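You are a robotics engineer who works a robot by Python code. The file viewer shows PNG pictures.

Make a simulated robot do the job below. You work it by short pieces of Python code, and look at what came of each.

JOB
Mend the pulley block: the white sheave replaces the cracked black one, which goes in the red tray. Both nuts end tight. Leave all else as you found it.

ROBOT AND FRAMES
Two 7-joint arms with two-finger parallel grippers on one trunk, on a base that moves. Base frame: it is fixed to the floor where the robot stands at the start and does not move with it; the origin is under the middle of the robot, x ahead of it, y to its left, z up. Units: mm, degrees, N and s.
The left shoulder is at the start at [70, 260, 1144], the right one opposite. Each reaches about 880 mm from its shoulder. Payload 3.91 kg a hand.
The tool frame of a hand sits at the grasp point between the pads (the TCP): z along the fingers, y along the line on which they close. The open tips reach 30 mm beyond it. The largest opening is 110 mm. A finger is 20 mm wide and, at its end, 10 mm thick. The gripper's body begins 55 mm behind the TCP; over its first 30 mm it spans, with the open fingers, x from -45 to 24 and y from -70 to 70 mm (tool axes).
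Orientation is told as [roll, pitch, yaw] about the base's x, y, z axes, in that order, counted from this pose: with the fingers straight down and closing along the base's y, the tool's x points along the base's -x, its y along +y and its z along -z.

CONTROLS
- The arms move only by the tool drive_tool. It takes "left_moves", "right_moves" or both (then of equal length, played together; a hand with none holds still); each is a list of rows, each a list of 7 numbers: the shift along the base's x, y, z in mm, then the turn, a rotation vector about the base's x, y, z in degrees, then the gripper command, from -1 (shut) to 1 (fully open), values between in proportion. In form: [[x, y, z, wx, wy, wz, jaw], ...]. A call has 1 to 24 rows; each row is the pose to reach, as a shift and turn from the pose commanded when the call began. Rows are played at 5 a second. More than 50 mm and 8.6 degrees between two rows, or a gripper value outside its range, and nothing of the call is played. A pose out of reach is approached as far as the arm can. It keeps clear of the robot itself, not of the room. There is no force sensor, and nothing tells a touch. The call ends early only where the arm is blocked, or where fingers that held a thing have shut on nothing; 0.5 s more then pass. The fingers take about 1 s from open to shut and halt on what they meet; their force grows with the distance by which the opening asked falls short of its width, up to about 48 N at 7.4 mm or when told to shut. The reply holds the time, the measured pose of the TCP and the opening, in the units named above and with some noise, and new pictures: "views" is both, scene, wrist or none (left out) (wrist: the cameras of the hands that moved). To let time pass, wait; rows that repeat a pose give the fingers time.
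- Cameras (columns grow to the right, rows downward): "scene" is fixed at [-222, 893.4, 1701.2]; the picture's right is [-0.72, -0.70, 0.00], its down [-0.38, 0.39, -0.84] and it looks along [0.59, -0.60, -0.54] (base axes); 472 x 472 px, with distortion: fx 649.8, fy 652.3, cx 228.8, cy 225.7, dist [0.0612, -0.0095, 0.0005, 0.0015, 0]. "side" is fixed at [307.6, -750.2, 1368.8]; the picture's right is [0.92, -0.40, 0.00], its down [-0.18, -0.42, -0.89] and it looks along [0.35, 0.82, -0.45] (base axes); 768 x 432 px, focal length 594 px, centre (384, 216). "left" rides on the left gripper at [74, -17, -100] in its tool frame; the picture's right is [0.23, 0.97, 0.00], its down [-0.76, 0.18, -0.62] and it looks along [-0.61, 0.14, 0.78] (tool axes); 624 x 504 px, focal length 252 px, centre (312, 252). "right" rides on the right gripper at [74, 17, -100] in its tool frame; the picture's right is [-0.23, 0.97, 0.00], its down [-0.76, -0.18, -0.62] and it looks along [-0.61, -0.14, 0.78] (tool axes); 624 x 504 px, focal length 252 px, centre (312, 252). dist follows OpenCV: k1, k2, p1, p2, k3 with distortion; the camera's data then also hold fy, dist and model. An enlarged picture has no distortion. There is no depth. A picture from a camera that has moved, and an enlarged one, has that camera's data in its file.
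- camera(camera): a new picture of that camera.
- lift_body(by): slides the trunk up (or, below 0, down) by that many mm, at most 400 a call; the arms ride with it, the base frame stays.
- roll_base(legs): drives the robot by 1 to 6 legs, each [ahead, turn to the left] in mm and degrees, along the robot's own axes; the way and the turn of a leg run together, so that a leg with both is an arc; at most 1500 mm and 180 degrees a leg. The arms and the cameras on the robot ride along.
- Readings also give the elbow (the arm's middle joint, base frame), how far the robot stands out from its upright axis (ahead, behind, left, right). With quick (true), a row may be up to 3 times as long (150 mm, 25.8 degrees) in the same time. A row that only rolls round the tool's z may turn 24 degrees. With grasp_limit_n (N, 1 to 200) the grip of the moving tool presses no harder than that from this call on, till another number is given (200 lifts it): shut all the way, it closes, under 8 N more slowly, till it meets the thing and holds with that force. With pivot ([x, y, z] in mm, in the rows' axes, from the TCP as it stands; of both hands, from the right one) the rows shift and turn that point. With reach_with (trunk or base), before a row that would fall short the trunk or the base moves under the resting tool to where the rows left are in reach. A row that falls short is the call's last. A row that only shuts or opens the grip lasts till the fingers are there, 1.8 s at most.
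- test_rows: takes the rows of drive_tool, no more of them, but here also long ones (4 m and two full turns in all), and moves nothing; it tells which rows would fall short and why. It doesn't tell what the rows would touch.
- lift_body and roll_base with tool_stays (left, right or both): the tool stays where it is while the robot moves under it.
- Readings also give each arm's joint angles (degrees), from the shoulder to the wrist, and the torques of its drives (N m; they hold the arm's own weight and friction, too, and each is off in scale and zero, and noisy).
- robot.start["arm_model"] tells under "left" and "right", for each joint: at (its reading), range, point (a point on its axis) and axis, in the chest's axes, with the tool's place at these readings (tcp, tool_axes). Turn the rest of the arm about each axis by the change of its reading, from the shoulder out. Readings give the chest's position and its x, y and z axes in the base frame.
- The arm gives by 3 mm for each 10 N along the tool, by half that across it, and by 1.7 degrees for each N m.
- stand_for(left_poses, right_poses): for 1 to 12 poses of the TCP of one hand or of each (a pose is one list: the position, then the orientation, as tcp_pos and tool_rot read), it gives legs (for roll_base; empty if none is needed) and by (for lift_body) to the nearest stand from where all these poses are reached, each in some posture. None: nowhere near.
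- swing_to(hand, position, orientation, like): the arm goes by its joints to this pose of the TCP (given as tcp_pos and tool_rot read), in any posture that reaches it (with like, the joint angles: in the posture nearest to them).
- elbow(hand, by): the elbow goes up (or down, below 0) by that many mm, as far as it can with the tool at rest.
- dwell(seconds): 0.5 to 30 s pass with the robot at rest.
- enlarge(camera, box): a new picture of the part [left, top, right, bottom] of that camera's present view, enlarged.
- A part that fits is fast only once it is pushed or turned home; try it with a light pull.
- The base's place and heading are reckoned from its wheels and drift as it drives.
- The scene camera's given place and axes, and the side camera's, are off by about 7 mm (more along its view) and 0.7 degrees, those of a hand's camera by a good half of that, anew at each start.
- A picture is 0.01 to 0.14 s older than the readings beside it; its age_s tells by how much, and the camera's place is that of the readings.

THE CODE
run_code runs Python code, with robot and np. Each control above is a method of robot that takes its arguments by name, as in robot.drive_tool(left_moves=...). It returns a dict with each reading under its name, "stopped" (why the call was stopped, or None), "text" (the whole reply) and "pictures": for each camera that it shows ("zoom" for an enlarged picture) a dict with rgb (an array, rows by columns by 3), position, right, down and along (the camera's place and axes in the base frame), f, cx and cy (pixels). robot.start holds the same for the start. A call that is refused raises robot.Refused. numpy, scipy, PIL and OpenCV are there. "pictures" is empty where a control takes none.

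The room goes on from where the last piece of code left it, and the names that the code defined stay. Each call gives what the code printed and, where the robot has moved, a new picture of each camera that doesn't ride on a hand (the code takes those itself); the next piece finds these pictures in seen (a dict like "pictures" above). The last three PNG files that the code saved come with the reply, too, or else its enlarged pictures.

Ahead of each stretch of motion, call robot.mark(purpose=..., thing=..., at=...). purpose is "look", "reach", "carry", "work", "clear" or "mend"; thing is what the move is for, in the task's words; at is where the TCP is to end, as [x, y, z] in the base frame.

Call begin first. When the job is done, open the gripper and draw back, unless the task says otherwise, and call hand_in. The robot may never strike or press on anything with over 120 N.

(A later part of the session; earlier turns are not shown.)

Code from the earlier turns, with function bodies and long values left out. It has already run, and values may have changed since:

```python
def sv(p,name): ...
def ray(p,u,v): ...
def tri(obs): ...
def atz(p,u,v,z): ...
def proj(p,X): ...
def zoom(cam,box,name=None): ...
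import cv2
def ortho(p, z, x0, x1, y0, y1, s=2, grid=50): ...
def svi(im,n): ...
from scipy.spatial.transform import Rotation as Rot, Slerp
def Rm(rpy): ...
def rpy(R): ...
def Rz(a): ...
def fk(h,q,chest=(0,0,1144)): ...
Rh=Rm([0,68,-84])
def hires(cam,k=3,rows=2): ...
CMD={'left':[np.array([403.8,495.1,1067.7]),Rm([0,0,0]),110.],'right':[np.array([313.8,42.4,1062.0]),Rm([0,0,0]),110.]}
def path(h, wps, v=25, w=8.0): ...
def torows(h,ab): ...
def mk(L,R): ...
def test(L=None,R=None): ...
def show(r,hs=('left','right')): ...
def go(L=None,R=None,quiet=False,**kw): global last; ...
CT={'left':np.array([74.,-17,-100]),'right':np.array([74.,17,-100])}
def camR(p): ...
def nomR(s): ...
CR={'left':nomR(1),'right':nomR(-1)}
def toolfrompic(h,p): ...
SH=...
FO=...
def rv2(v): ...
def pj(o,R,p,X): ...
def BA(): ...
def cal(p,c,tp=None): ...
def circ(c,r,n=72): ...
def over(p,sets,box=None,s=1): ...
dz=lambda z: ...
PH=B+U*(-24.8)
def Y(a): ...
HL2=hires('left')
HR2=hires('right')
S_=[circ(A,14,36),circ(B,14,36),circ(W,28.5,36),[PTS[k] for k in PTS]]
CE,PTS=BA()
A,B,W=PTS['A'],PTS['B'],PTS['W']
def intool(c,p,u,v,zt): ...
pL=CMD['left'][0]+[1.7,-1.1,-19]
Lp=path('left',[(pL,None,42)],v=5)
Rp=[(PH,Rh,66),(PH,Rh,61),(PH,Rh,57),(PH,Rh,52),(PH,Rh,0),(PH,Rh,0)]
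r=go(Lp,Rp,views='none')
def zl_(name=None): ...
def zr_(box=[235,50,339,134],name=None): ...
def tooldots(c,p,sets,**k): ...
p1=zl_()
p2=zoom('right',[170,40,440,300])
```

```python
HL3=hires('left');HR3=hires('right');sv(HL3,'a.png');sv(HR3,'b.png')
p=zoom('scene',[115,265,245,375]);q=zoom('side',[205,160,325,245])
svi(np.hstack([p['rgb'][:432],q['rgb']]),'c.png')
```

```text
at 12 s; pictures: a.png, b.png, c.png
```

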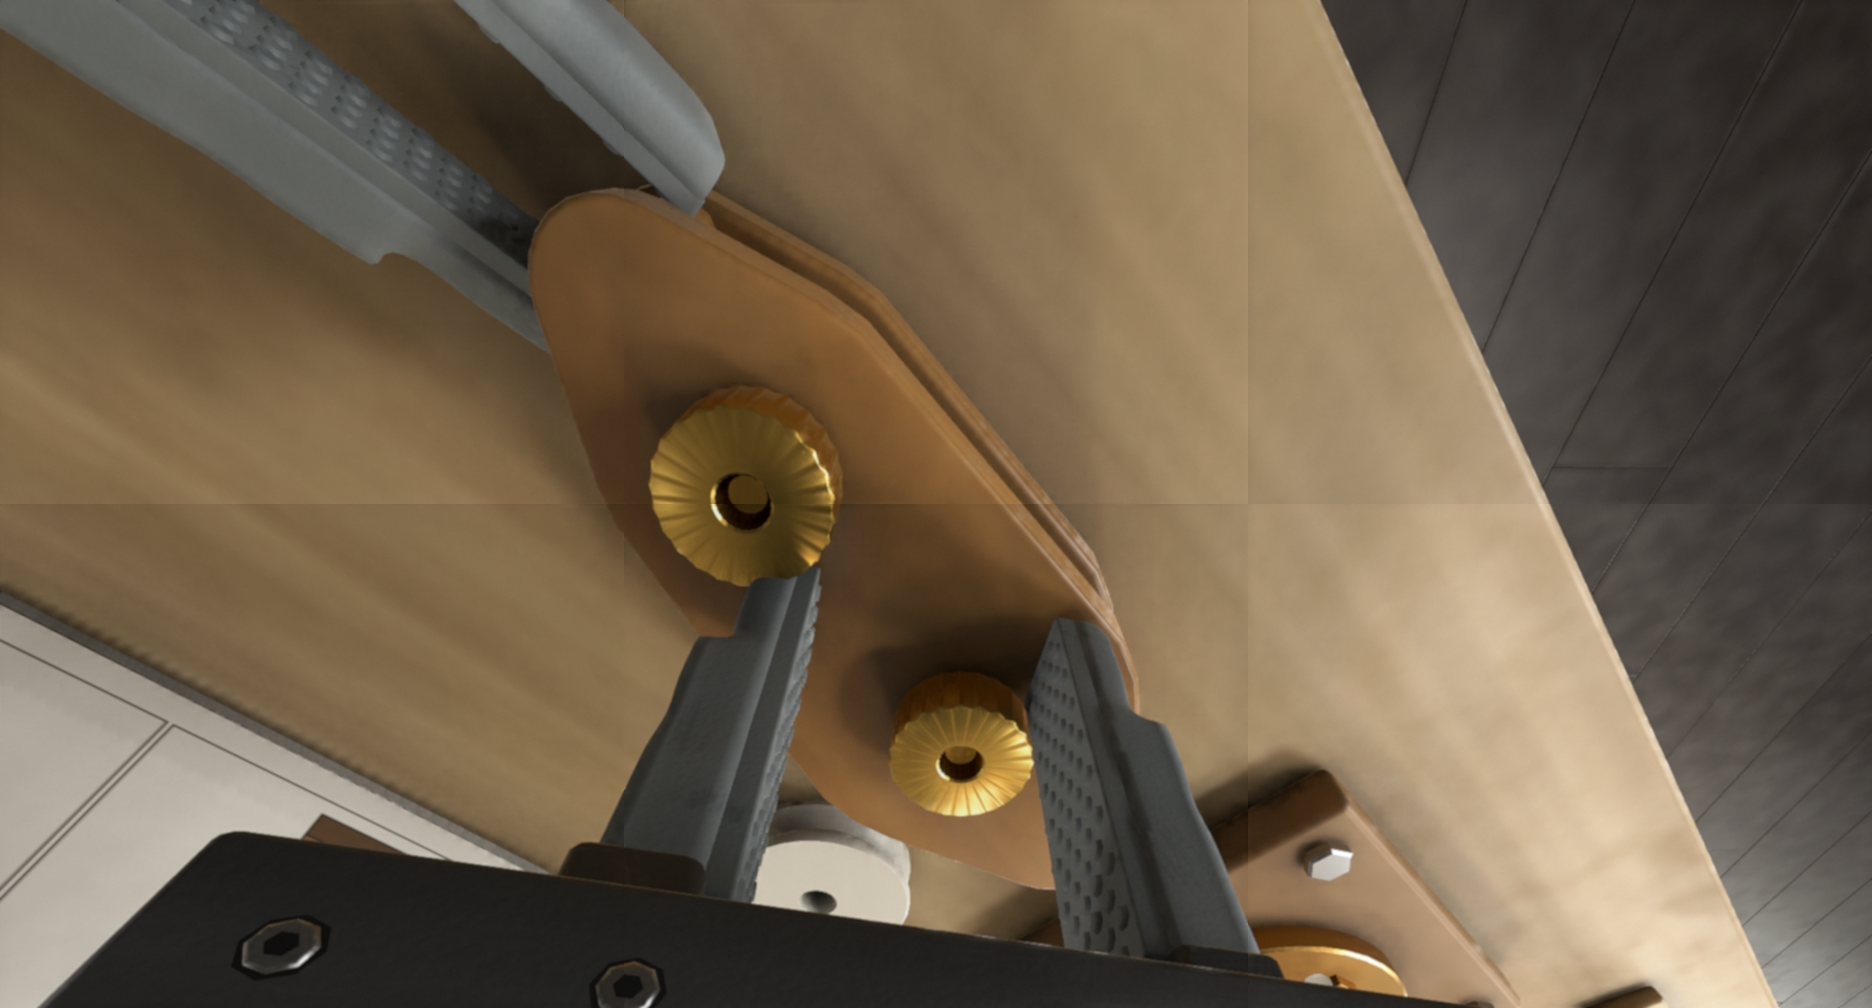

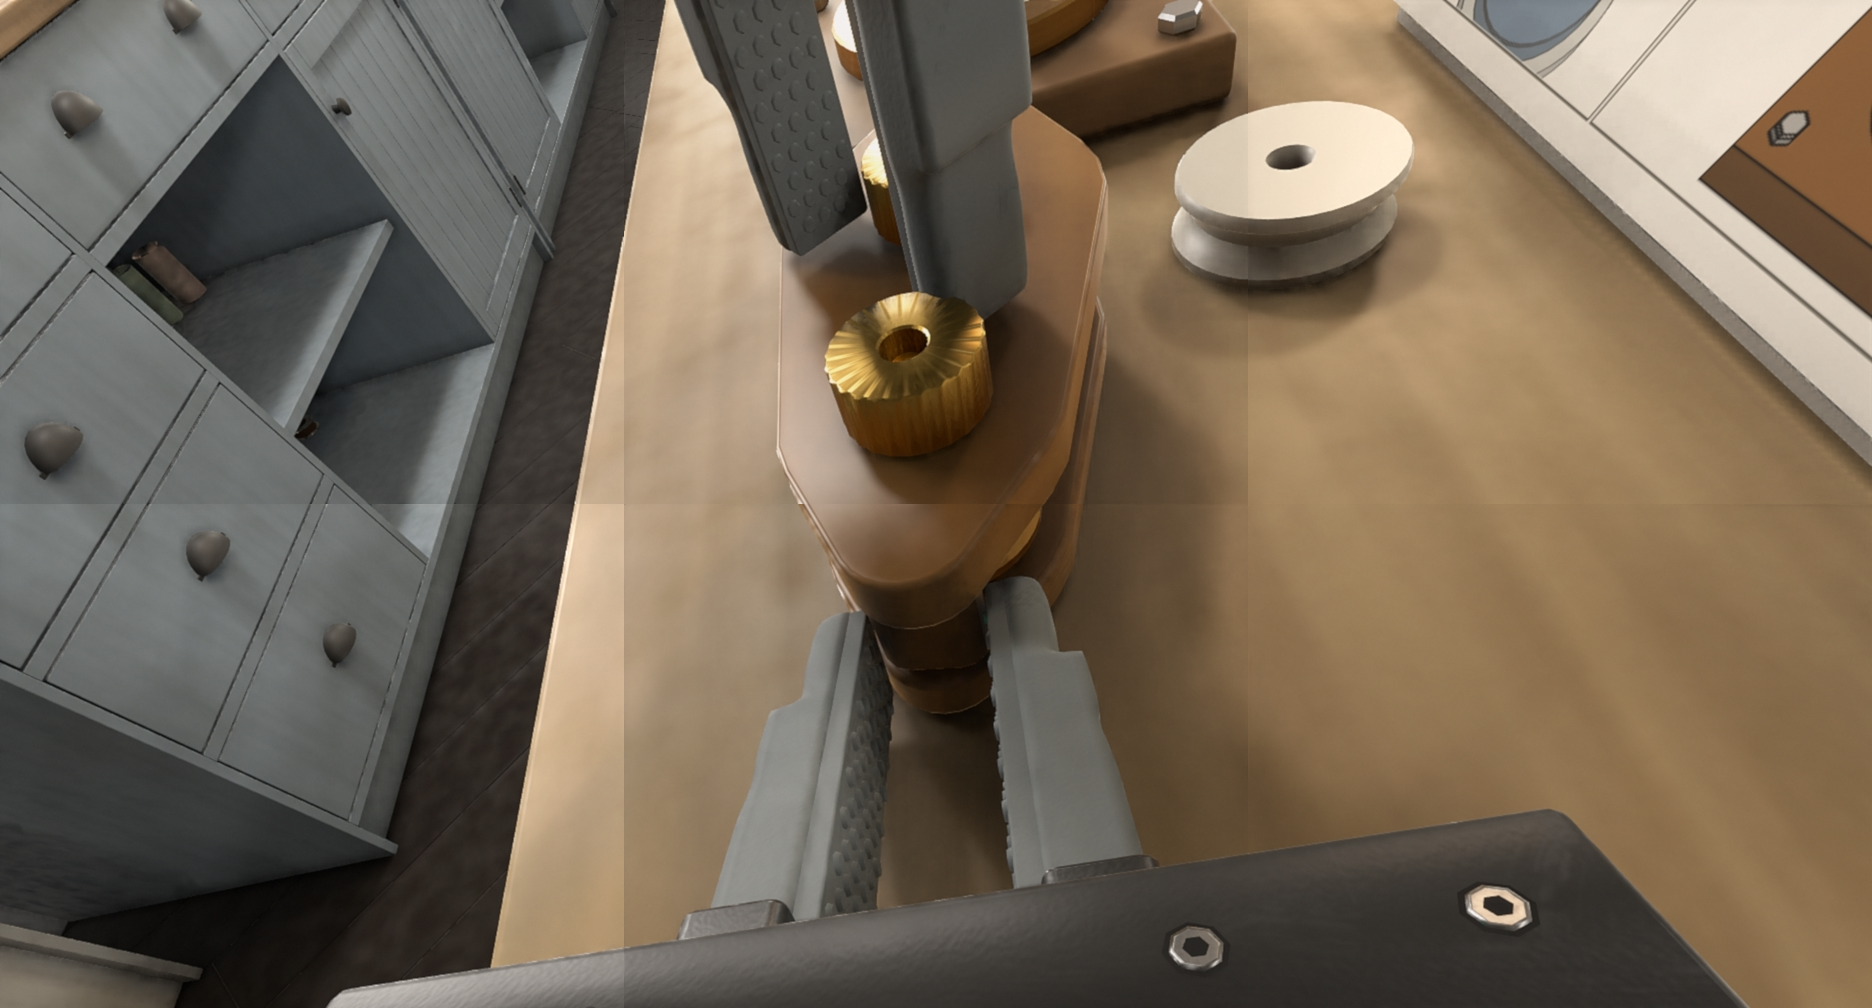

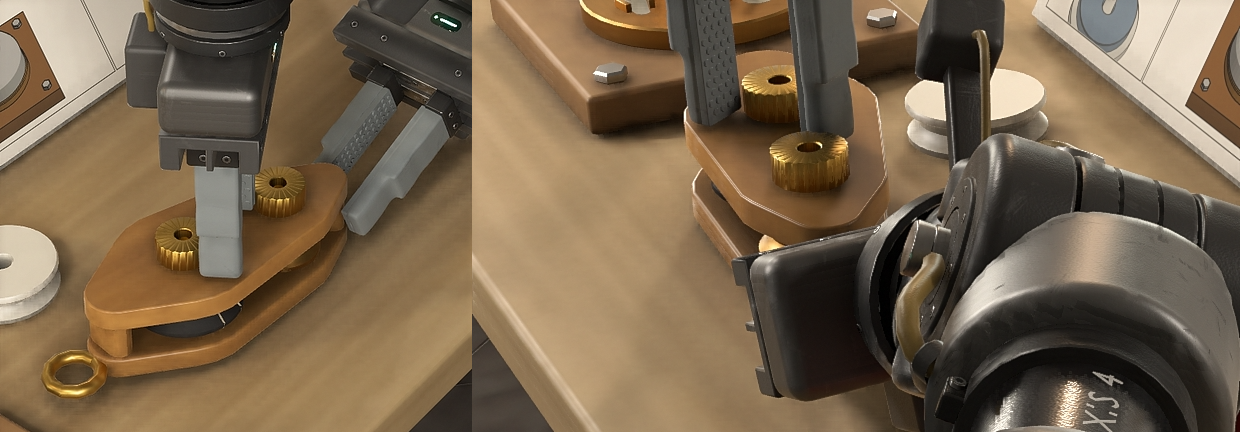

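```python
robot.mark(purpose='mend',thing='pulley block',at=list(map(float,PH)))
r=go(None,[(PH,Rh,g) for g in (22,28,36,48,60,72)],views='none');show(r,['left'])
def est(h,r,p):
    a,b=toolfrompic(h,p);m=Rm(r[h+'_tool_rot'])
    return (a+np.array(r[h+'_tcp_pos']))/2,Rot.from_matrix([b,m]).mean().as_matrix()
HL4=hires('left');HR4=hires('right');sv(HL4,'a.png');sv(HR4,'b.png')
E4={h:est(h,r,p) for h,p in (('left',HL4),('right',HR4))}
for h in E4:print(h,E4[h][0].round(1),rpy(E4[h][1]).round(2))
```

```text
t 13.4 stopped: None
  right cmd [487.6 217.3 883. ] [ -0.  68. -84.] | meas [488.2, 218.7, 883.6] [-0.2, 68.1, -84.1] w 71.6 
     q [66.8, 2.6, -83.6, 80.0, -29.1, 8.0, -119.6] tau [22.67, -3.2, 8.38, 3.42, 1.77, 0.39, -0.12]
t 13.4 stopped: None
  left cmd [480.2 302.2 936. ] [ 0.  0. 40.] | meas [479.7, 303.3, 936.2] [0.0, -0.2, 40.1] w 42.8 
     q [-51.4, 146.6, 38.5, 116.6, -52.2, 16.6, -155.8] tau [18.43, 3.27, 8.9, -1.65, 0.43, 0.39, -0.23]
left [480.4 303.  936.3] [ 2.000e-02 -8.000e-02  4.014e+01]
right [488.  217.2 883.7] [ -0.2   68.17 -84.12]
at 13 s; pictures: scene, side, a.png, b.png
```

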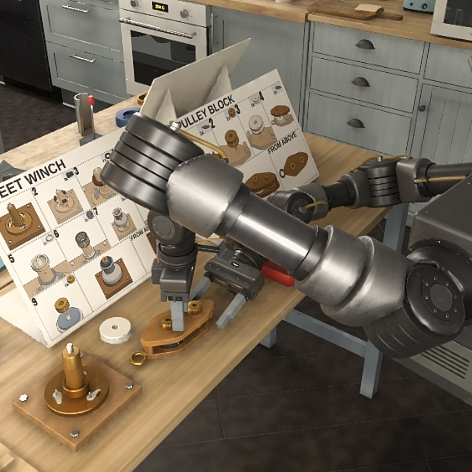

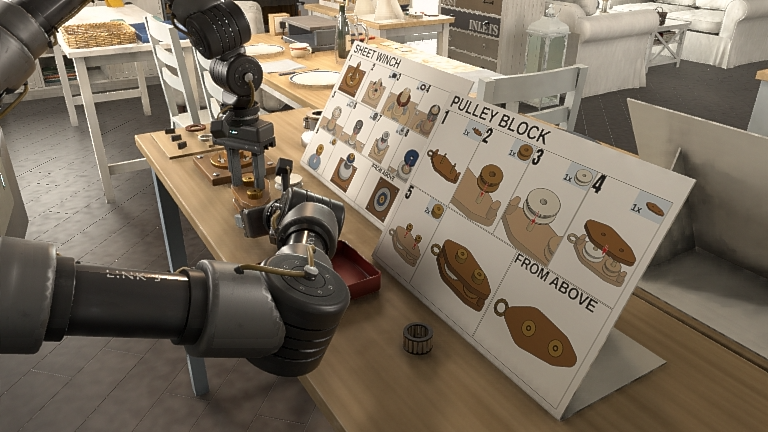

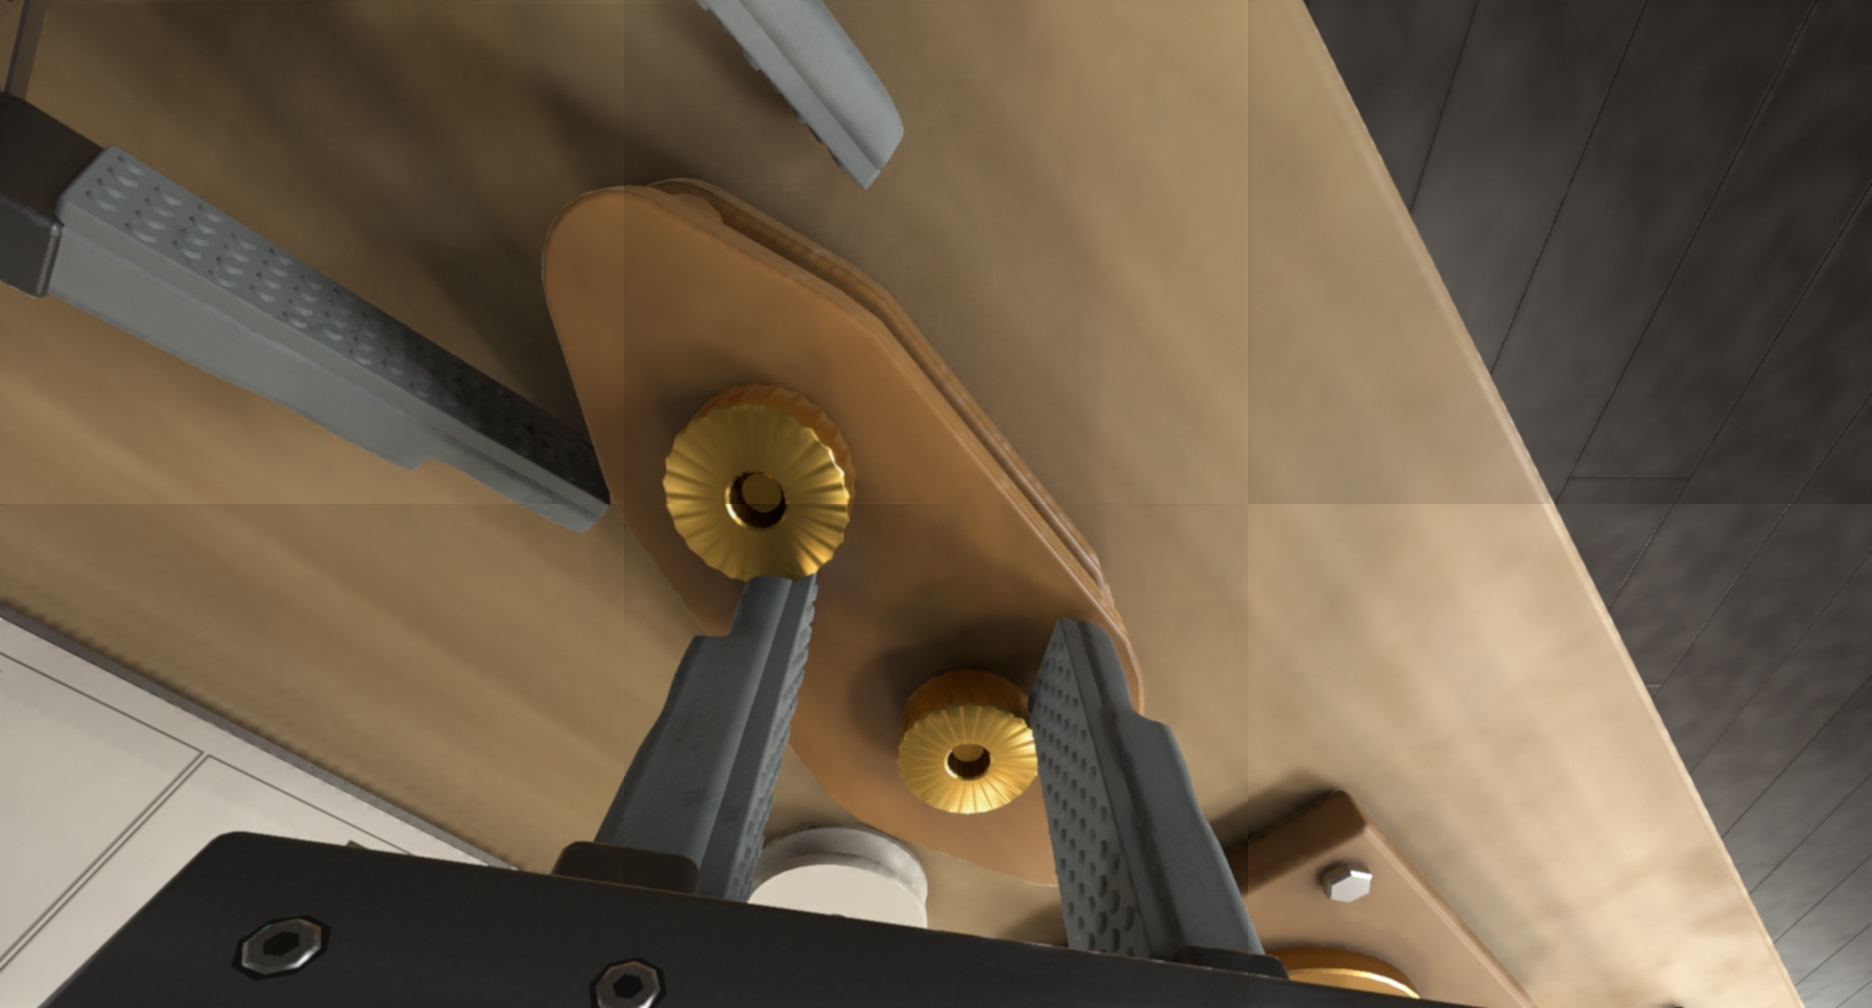

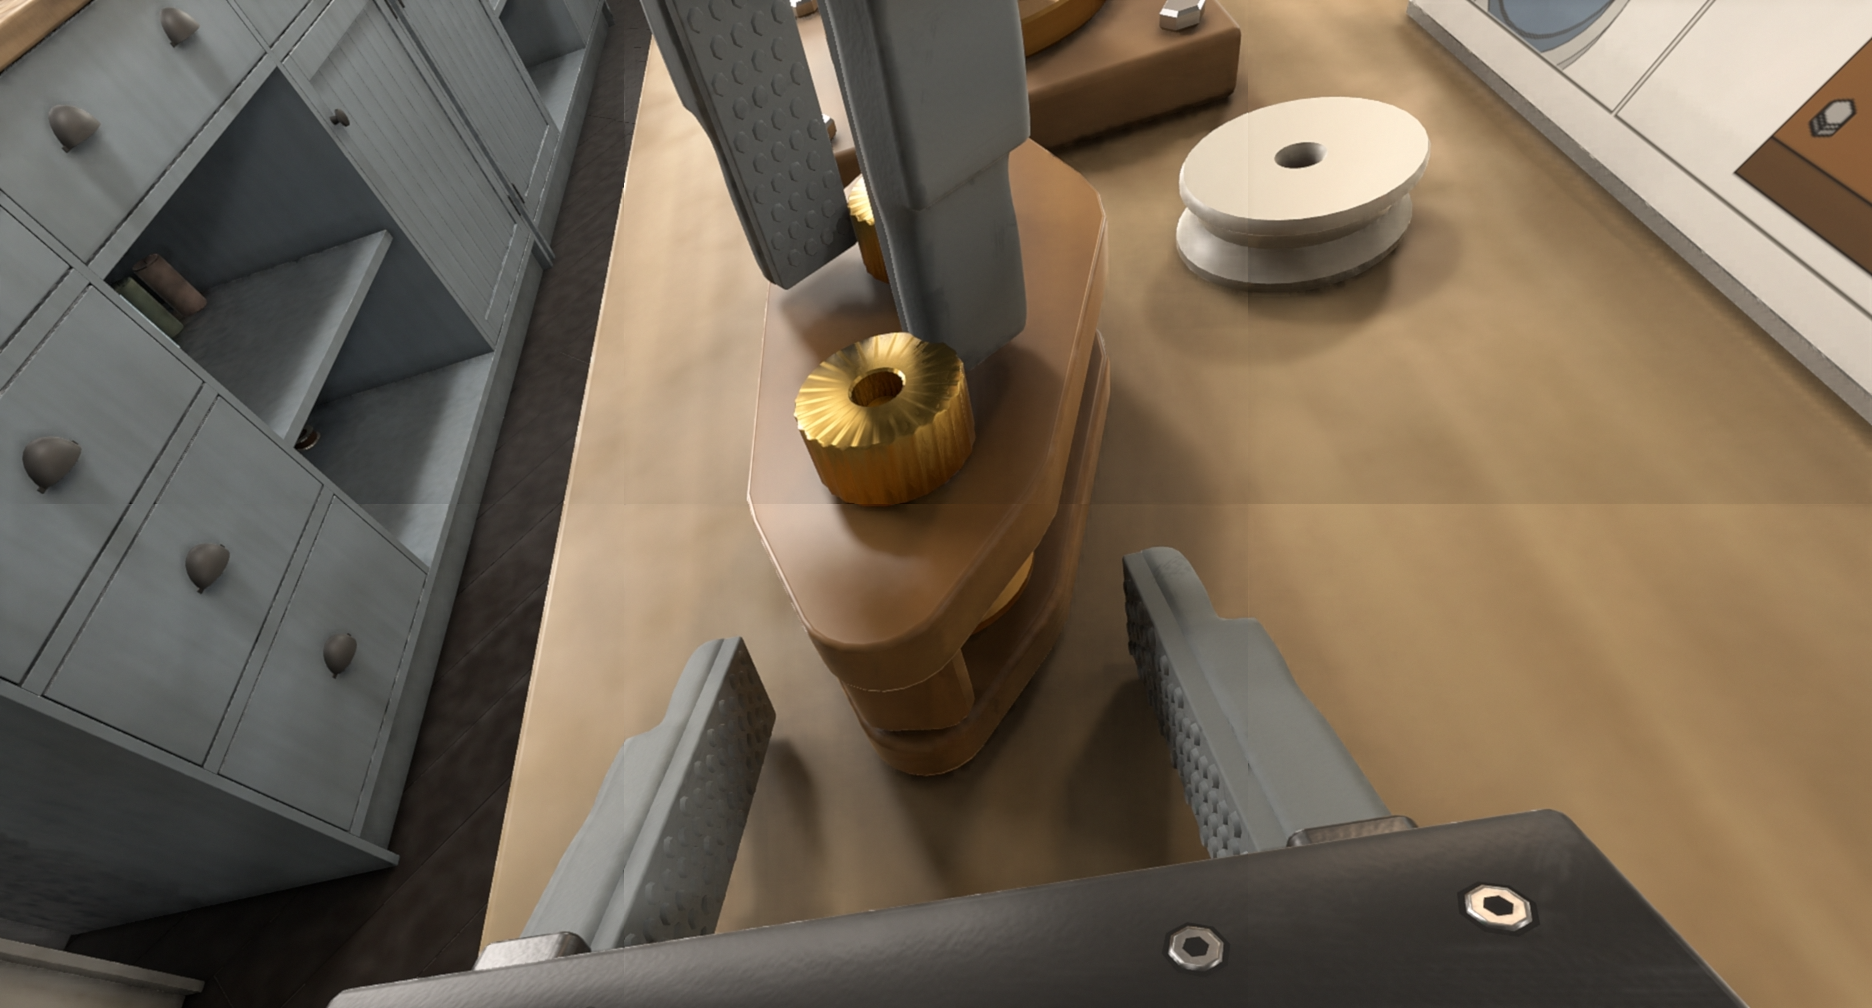

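```python
cL=cal(HL4,'left',E4['left']);cR=cal(HR4,'right',E4['right'])
A4=atz(cL,968,761.5,914.5);B4=atz(cL,755,499,914.5)
print(A4,B4,atz(cR,877,386,914.5),tri([(cL,755,499),(cR,877,386)]),np.linalg.norm(A4-B4),np.degrees(np.arctan2(*(A4-B4)[1::-1])))
print('b1',atz(cL,1349,884,882.4),PTS['b1'],'W',atz(cR,1300,155,877.5))
print(intool('left',HL4,968,761.5,21.5),intool('left',HL4,755,499,21.5))
svi(np.vstack([ortho(cR,871,435,535,190,330,6,10),ortho(cL,871,435,535,190,330,6,10)]),'a.png')
for z in (860,865,870,875,880,885,890,895,900): pass
u4=(A4-B4)/np.linalg.norm(A4-B4)
svi(over(cR,[[np.r_[(B4-41.5*u4)[:2],z] for z in np.arange(860,905,2)],[np.r_[(B4-41.5*u4)[:2],z] for z in np.arange(860,905,10)]],[700,480,1200,820],3),'b.png')
```

```text
[488.38271822 326.24512861 914.5       ] [484.19391202 263.7741124  914.5       ] [483.79795983 264.64118237 914.5       ] (array([484. , 263.7, 915.1]), [0.0, 0.0]) 62.61129261804251 86.16394578898219
b1 [440.87568634 453.31366469 882.4       ] [441.01409476 453.67863864 882.38919634] W [577.40249941 381.46073885 877.5       ]
[-20.72543525  12.52870818  21.5       ] [ 22.58086714 -32.39494144  21.5       ]
at 13 s; pictures: a.png, b.png
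```

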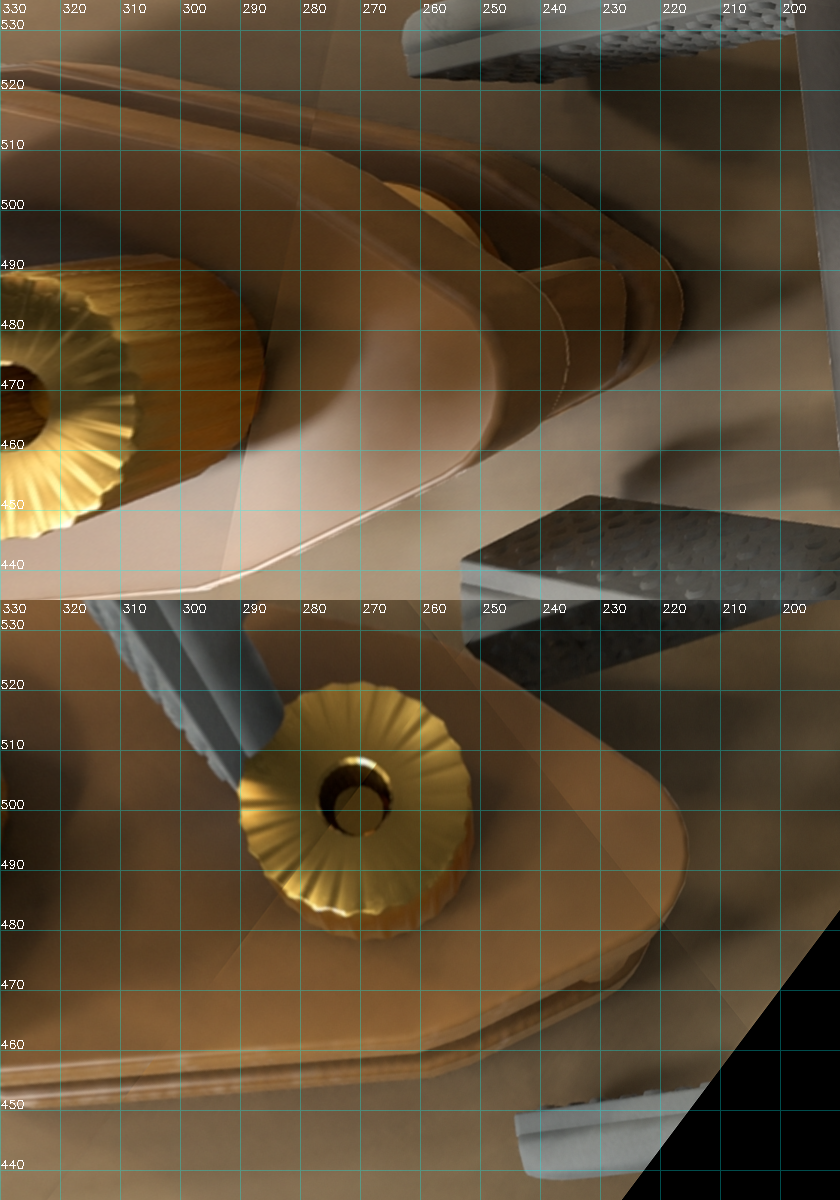

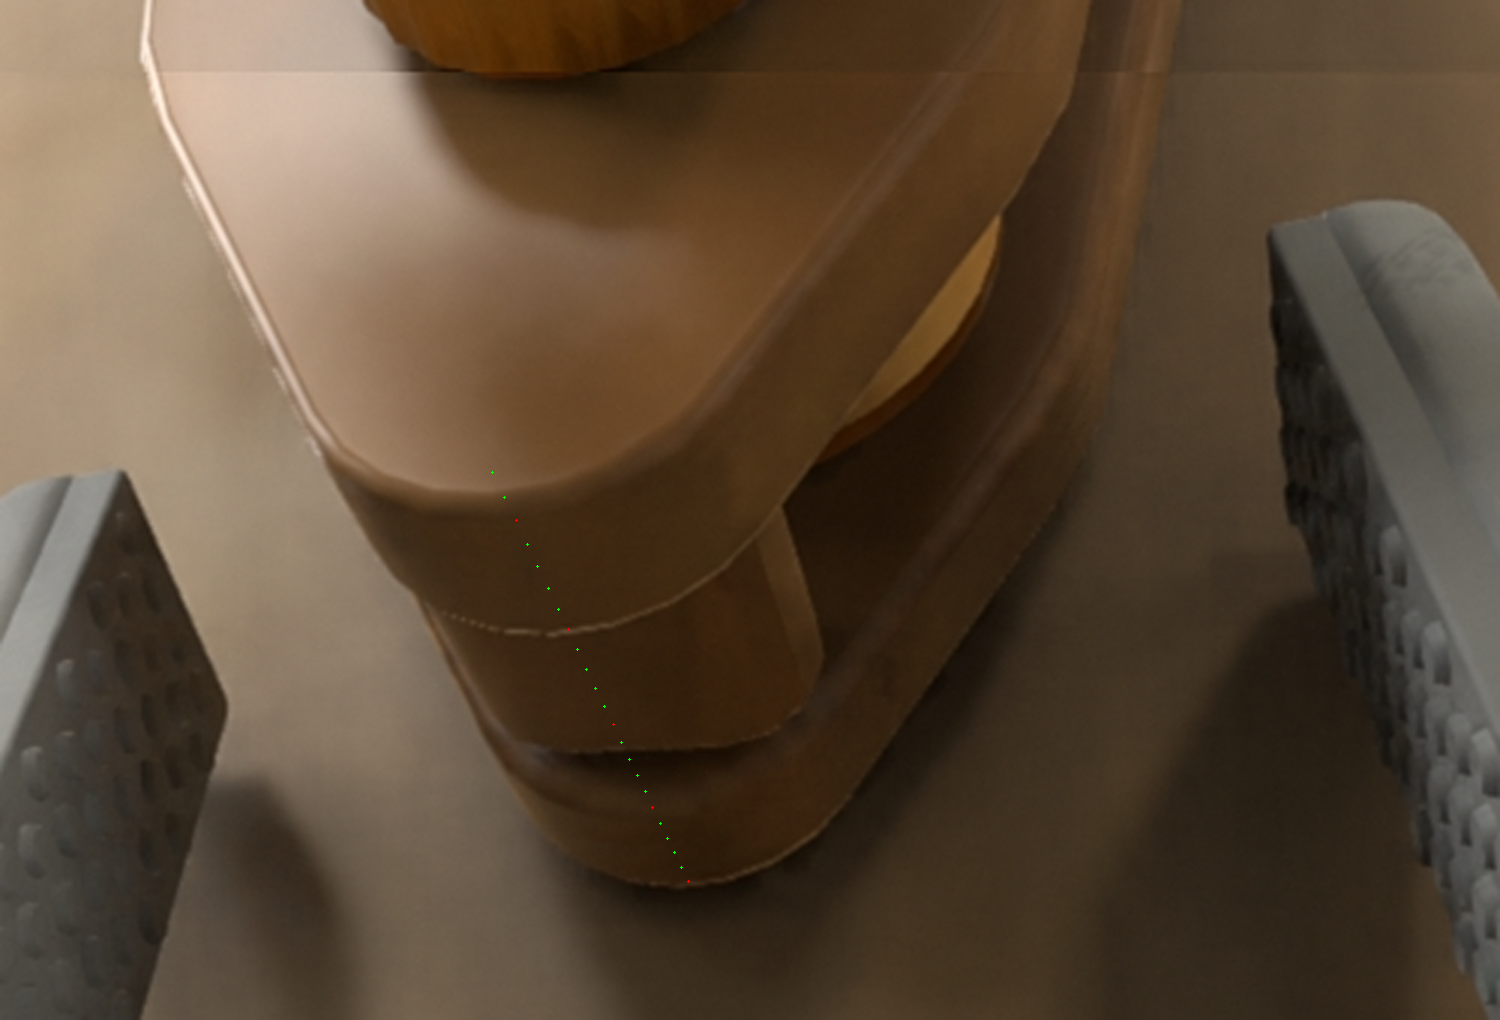

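```python
p0,R_,_=CMD['left']
pA=p0+R_@np.array([-20.7,12.5,0])+[0,0.6,-0.8]
robot.mark(purpose='mend',thing='pulley block',at=list(map(float,pA)))
Lp=[(p0+R_@np.array(d),R_,43) for d in ([-1.5,2.5,0],[-4,6,0],[-8,9.5,0],[-13,11.5,0],[-18,12.5,0])]+[(pA,R_,43)]
# right: lower pad corner 7 mm past nut B's axis and 2 mm above the cheek
U=(A-B);U[2]=0;U/=np.linalg.norm(U)
corner=B+7*U;corner[2]=904.3
PHB=corner-Rh@np.array([-10,0,29.5]);print(PHB)
Rp=[(PH+(PHB-PH)*s,Rh,g) for s,g in ((.15,72),(.4,72),(.65,72),(.9,72),(1.05,68),(1.05,56),(1.05,46))]
r=go(Lp,Rp,views='none')
p1=zl_();p2=zoom('right',[170,40,440,300])
svi(np.hstack([tooldots('left',p1,[circ([0,0,20.5],14,36),circ([0,0,20.5],4.5,16)]),p2['rgb']]),'a.png')
p=zoom('scene',[135,265,245,375]);q=zoom('side',[205,160,325,245])
svi(np.hstack([p['rgb'][:432],q['rgb']]),'c.png')
```

```text
[486.96810584 224.91024349 924.62273305]
t 15.5 stopped: None
  left cmd [488.1 325.7 935.2] [ 0.  0. 40.] | meas [487.8, 325.2, 934.2] [0.0, -0.1, 40.1] w 43.0 
     q [-51.3, 144.2, 37.4, 114.1, -53.3, 17.4, -160.5] tau [18.68, 3.79, 8.59, -2.24, -0.1, 0.04, -0.09]
  right cmd [486.9 225.3 926.7] [ -0.  68. -84.] | meas [486.1, 225.7, 926.5] [-0.2, 68.1, -84.2] w 45.7 
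     q [70.4, 2.0, -81.2, 82.6, -31.6, 6.2, -114.9] tau [23.24, -3.89, 8.68, 2.83, 1.87, 0.49, -0.1]
at 15 s; pictures: scene, side, a.png, c.png
```

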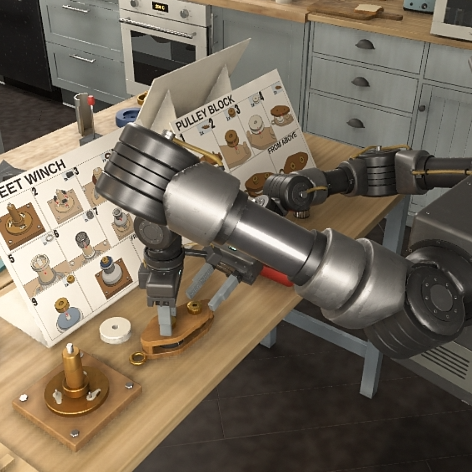

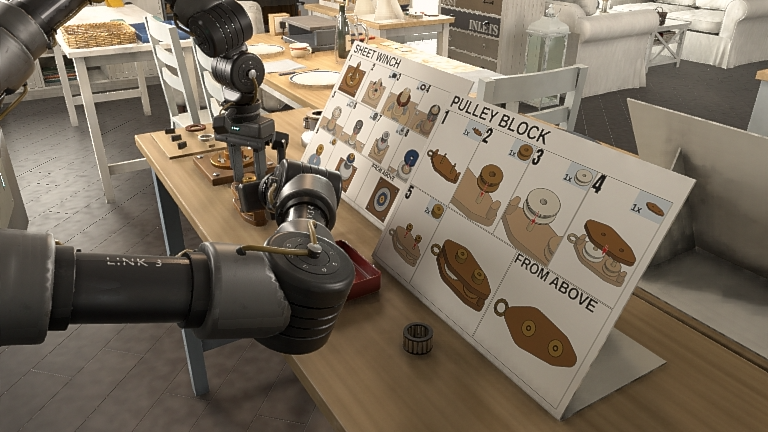

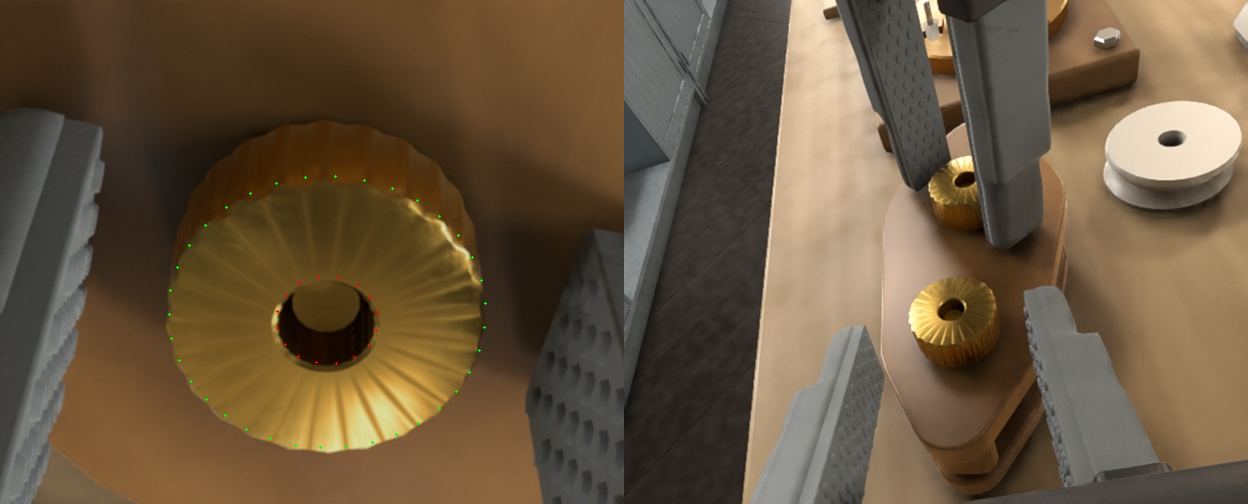

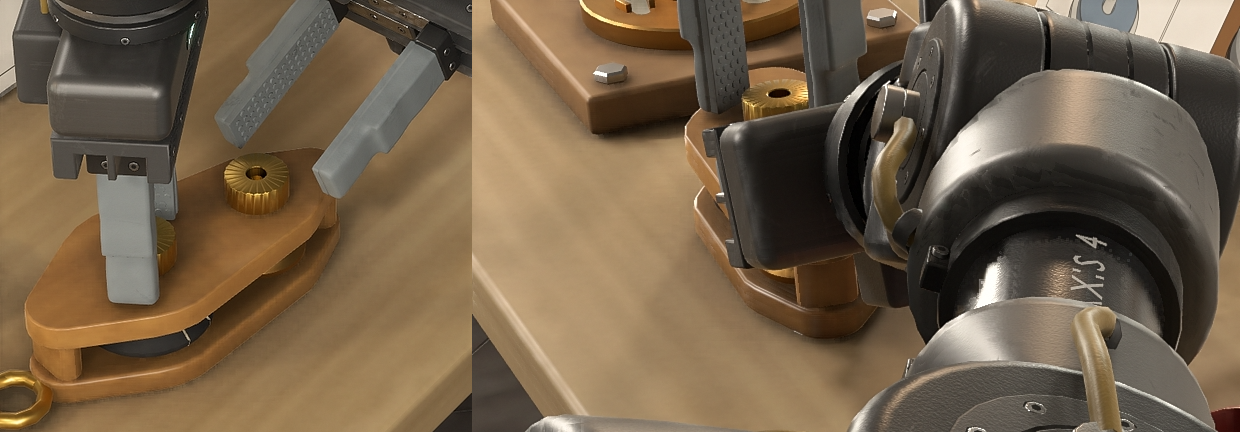

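```python
p0,R_,_=CMD['left']
pA=p0+np.r_[(A-A4)[:2],0]
robot.mark(purpose='mend',thing='pulley block',at=list(map(float,pA)))
r=go([(p0,R_,0)],views='none',grasp_limit_n=35)
assert 22<r['left_grip_width']<30
Lp=[(p0+(pA-p0)*s,Y(40+9.9*s),0) for s in (.1,.3,.55,.8,.95,1)]
Rp=path('right',[(PHB,None,44)],v=0.5)
r=go(Lp,Rp,views='none')
p1=zl_();p2=zoom('right',[230,100,390,270])
cR=cal(p2,'right',est('right',r,p2))
svi(np.hstack([tooldots('left',p1,[circ([0,0,20.5],14,36),circ([0,0,20.5],4.5,16)]),over(cR,[circ(B,14,36),circ(A,14,36)])]),'a.png')
p=zoom('scene',[135,265,245,375],'c.png')
```

```text
t 17.0 stopped: None
  left cmd [488.1 325.7 935.2] [ 0.  0. 40.] | meas [487.4, 324.8, 933.8] [0.0, 0.0, 40.1] w 26.2 
     q [-51.4, 144.2, 37.4, 114.1, -53.2, 17.4, -160.4] tau [18.88, 3.66, 8.38, -2.58, -0.09, -0.05, -0.13]
t 18.6 stopped: None
  left cmd [478.4 302.4 935.2] [ 0.   0.  49.9] | meas [476.9, 301.9, 934.3] [0.1, -0.2, 49.6] w 26.2 
     q [-51.9, 146.0, 39.6, 117.1, -53.2, 16.1, -145.9] tau [17.81, 3.34, 9.49, -1.55, 0.76, 0.33, -0.15]
  right cmd [487.  224.9 924.6] [ -0.  68. -84.] | meas [486.5, 224.8, 925.7] [-0.1, 68.1, -84.1] w 45.7 
     q [70.4, 2.0, -81.3, 82.4, -31.5, 6.4, -115.1] tau [23.01, -3.31, 8.48, 2.94, 1.85, 0.35, -0.09]
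at 19 s; pictures: scene, side, a.png, c.png
```

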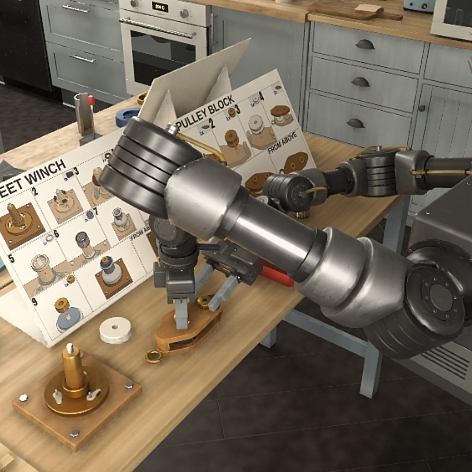

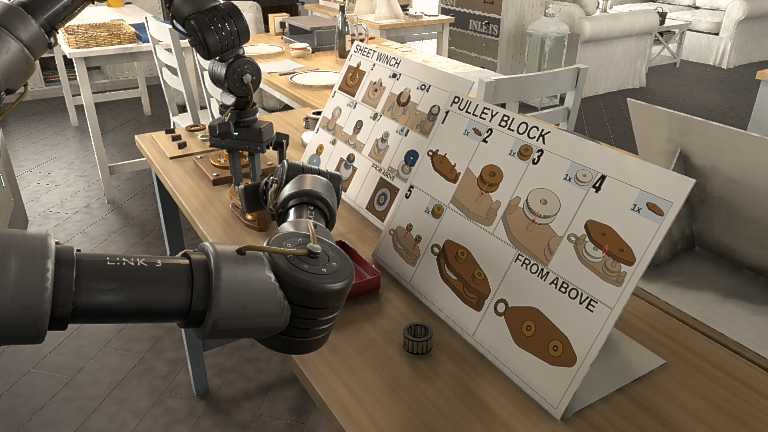

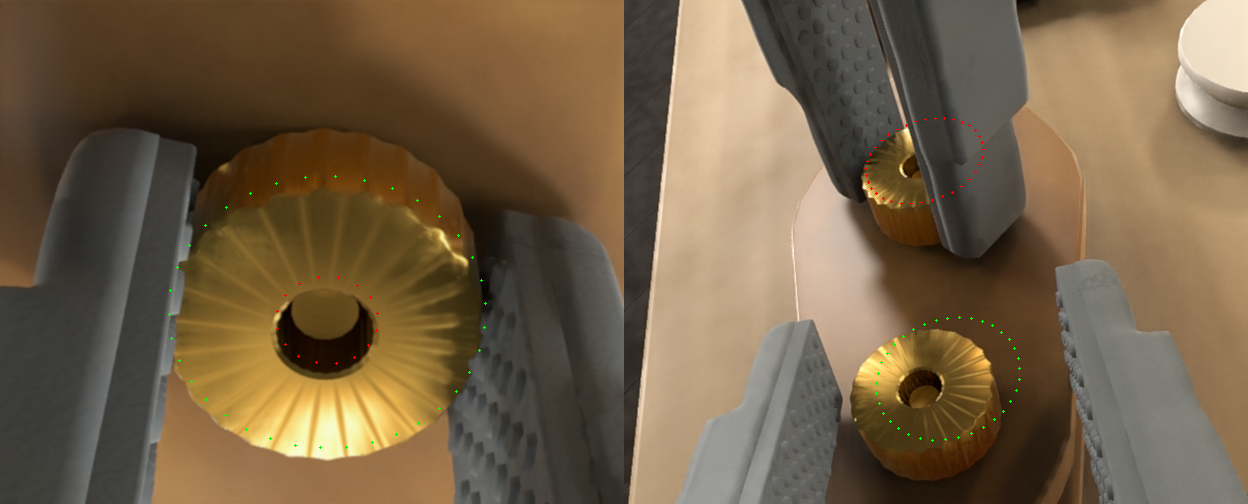

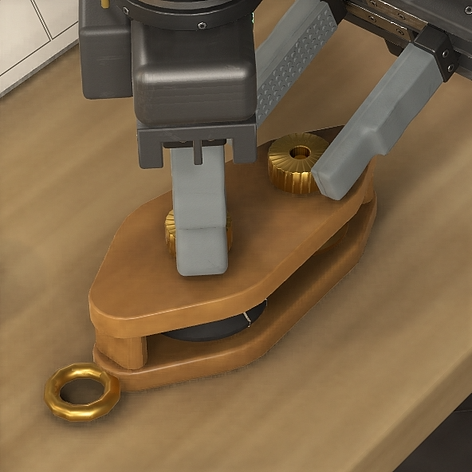

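```python
robot.mark(purpose='reach',thing='second nut, to steady the pulley block',at=list(map(float,PHB)))
pA=CMD['left'][0]+[0.6,0.3,0]
r=go([(pA,Y(a),0) for a in (51.5,53,54.5,54.5)],[(PHB,Rh,g) for g in (40,36,32,0)],views='none',grasp_limit_n=40)
def look(zt=20.5,rb=[230,100,390,270],extra=[]):
    global p1,p2
    p1=zl_();p2=zoom('right',rb)
    cR=cal(p2,'right',est('right',last,p2))
    return np.hstack([tooldots('left',p1,[circ([0,0,zt],14,36),circ([0,0,zt],4.5,16)]),over(cR,[circ(B,14,36),circ(A,14,36)]+extra)])
i1=look()
if 24<r['right_grip_width']<29:
    robot.mark(purpose='work',thing='first nut',at=list(map(float,pA)))
    r=go([(pA,Y(a),0) for a in (58,64,72,80)],views='none',grasp_limit_n=200);show(r,['right'])
    i1=np.vstack([i1,look()])
svi(i1,'a.png')
```

```text
t 20.7 stopped: None
  left cmd [479.  302.7 935.2] [ 0.   0.  54.5] | meas [477.7, 300.6, 934.7] [0.1, -0.1, 54.5] w 26.1 
     q [-52.0, 145.9, 39.7, 116.9, -53.4, 16.2, -141.2] tau [18.4, 2.86, 8.29, -2.06, -0.2, 0.17, -0.16]
  right cmd [487.  224.9 924.6] [ -0.  68. -84.] | meas [486.5, 225.0, 925.5] [-0.4, 68.0, -84.2] w 27.1 
     q [70.4, 1.9, -81.4, 82.2, -31.6, 6.6, -115.0] tau [25.37, -4.42, 10.26, 3.01, 2.61, 0.44, -0.04]
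t 22.5 stopped: None
  left cmd [479.  302.7 935.2] [ 0.  0. 80.] | meas [480.2, 302.2, 934.1] [0.2, -0.1, 79.9] w 26.0 
     q [-53.1, 144.9, 41.9, 116.7, -55.6, 16.0, -116.3] tau [20.99, 3.81, 9.52, -1.83, -0.29, 0.39, -0.11]
t 22.5 stopped: None
  right cmd [487.  224.9 924.6] [ -0.  68. -84.] | meas [487.4, 225.8, 925.5] [-0.6, 68.0, -84.3] w 27.1 
     q [70.5, 1.8, -81.4, 82.1, -31.6, 6.7, -115.0] tau [24.76, -2.59, 9.78, 2.91, 2.34, 0.26, -0.01]
at 23 s; pictures: scene, side, a.png
```

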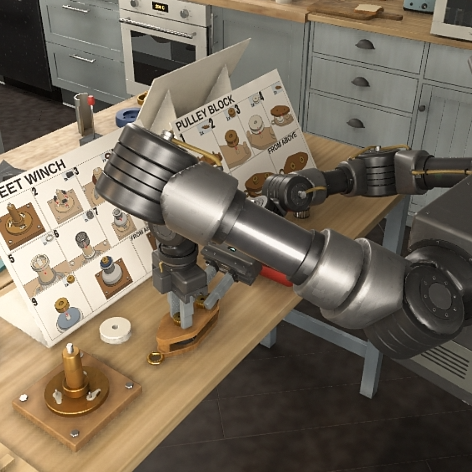

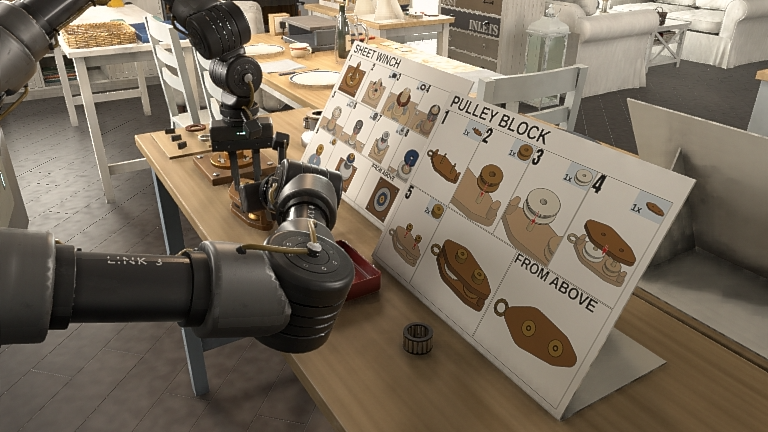

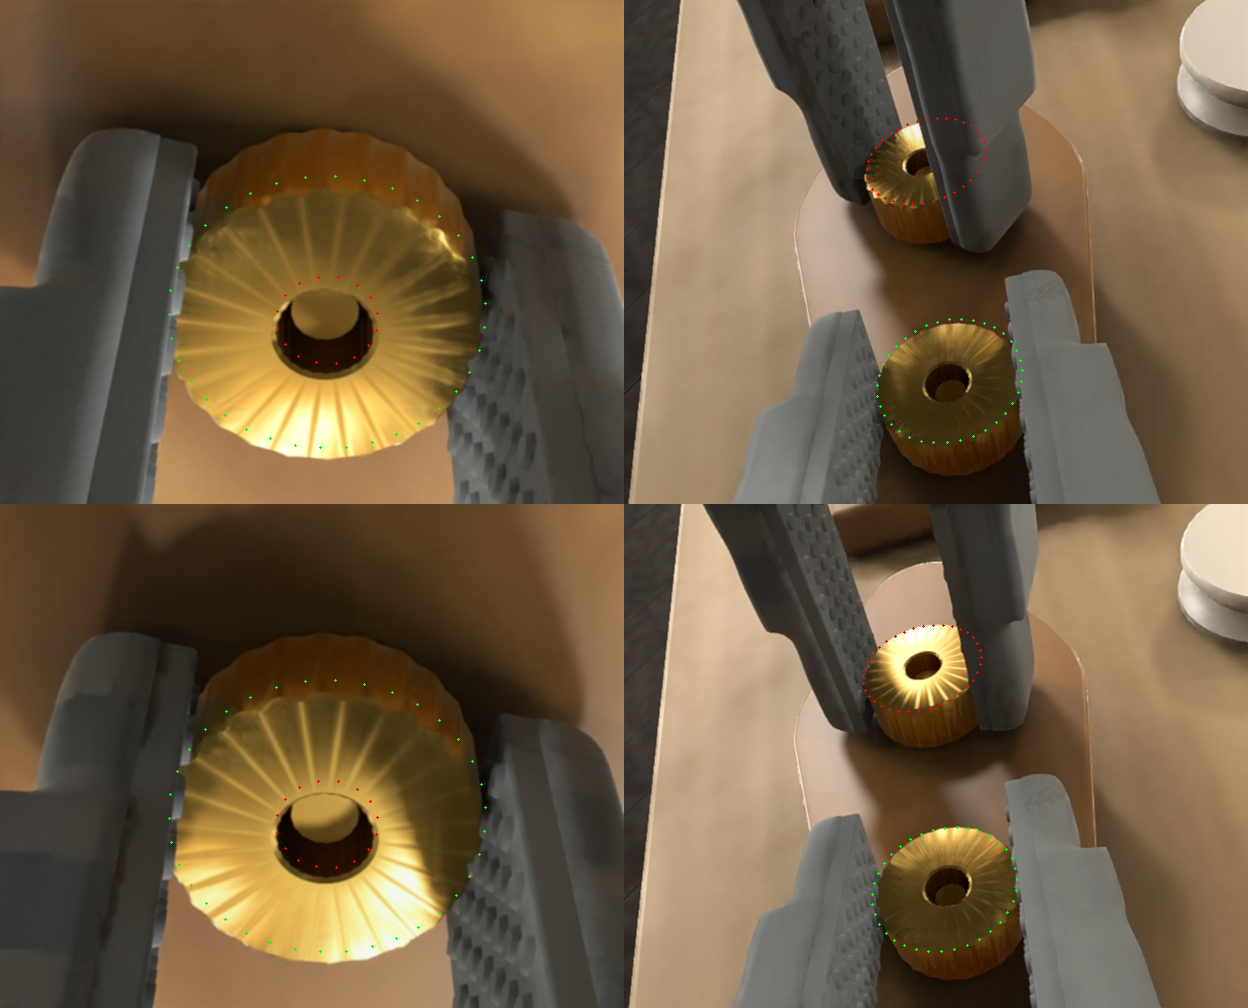

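```python
N80=p1
def spin(a0,a1,dzz,step=23.5,g=None,dxy=(0,0)):
    p,R,g0=CMD['left'];n=int(np.ceil(abs(a1-a0)/step));d=np.array([dxy[0],dxy[1],dzz])
    return [(p+d*i/n,Y(a0+(a1-a0)*i/n),g0 if g is None else g) for i in range(1,n+1)]
try:
    r=go(spin(80,210,1.0),views='none')
except robot.Refused as e:
    print('refused',e);r=go(spin(80,210,0),views='none')
show(r,['right'])
i1=look();N210=p1
svi(i1,'a.png')
def crop(p,b,s=4): return cv2.resize(np.ascontiguousarray(p['rgb'][b[1]:b[3],b[0]:b[2]]),None,fx=s,fy=s,interpolation=cv2.INTER_CUBIC)
svi(np.hstack([crop(N80,[260,270,390,400]),crop(N210,[260,270,390,400])]),'b.png')
```

```text
t 24.3 stopped: None
  left cmd [479.  302.7 936.2] [   0.    0. -150.] | meas [478.8, 302.4, 936.2] [0.0, -0.2, -149.9] w 26.0 
     q [-57.1, 141.7, 50.0, 116.2, -62.9, 15.1, 12.5] tau [19.33, 4.14, 11.3, -1.02, 0.76, 0.41, -0.12]
t 24.3 stopped: None
  right cmd [487.  224.9 924.6] [ -0.  68. -84.] | meas [488.3, 223.6, 925.1] [-0.6, 68.0, -84.2] w 27.1 
     q [70.5, 1.9, -81.3, 82.2, -31.7, 6.8, -115.0] tau [24.09, -3.99, 10.28, 3.21, 2.89, 0.29, -0.05]
at 24 s; pictures: scene, side, a.png, b.png
```

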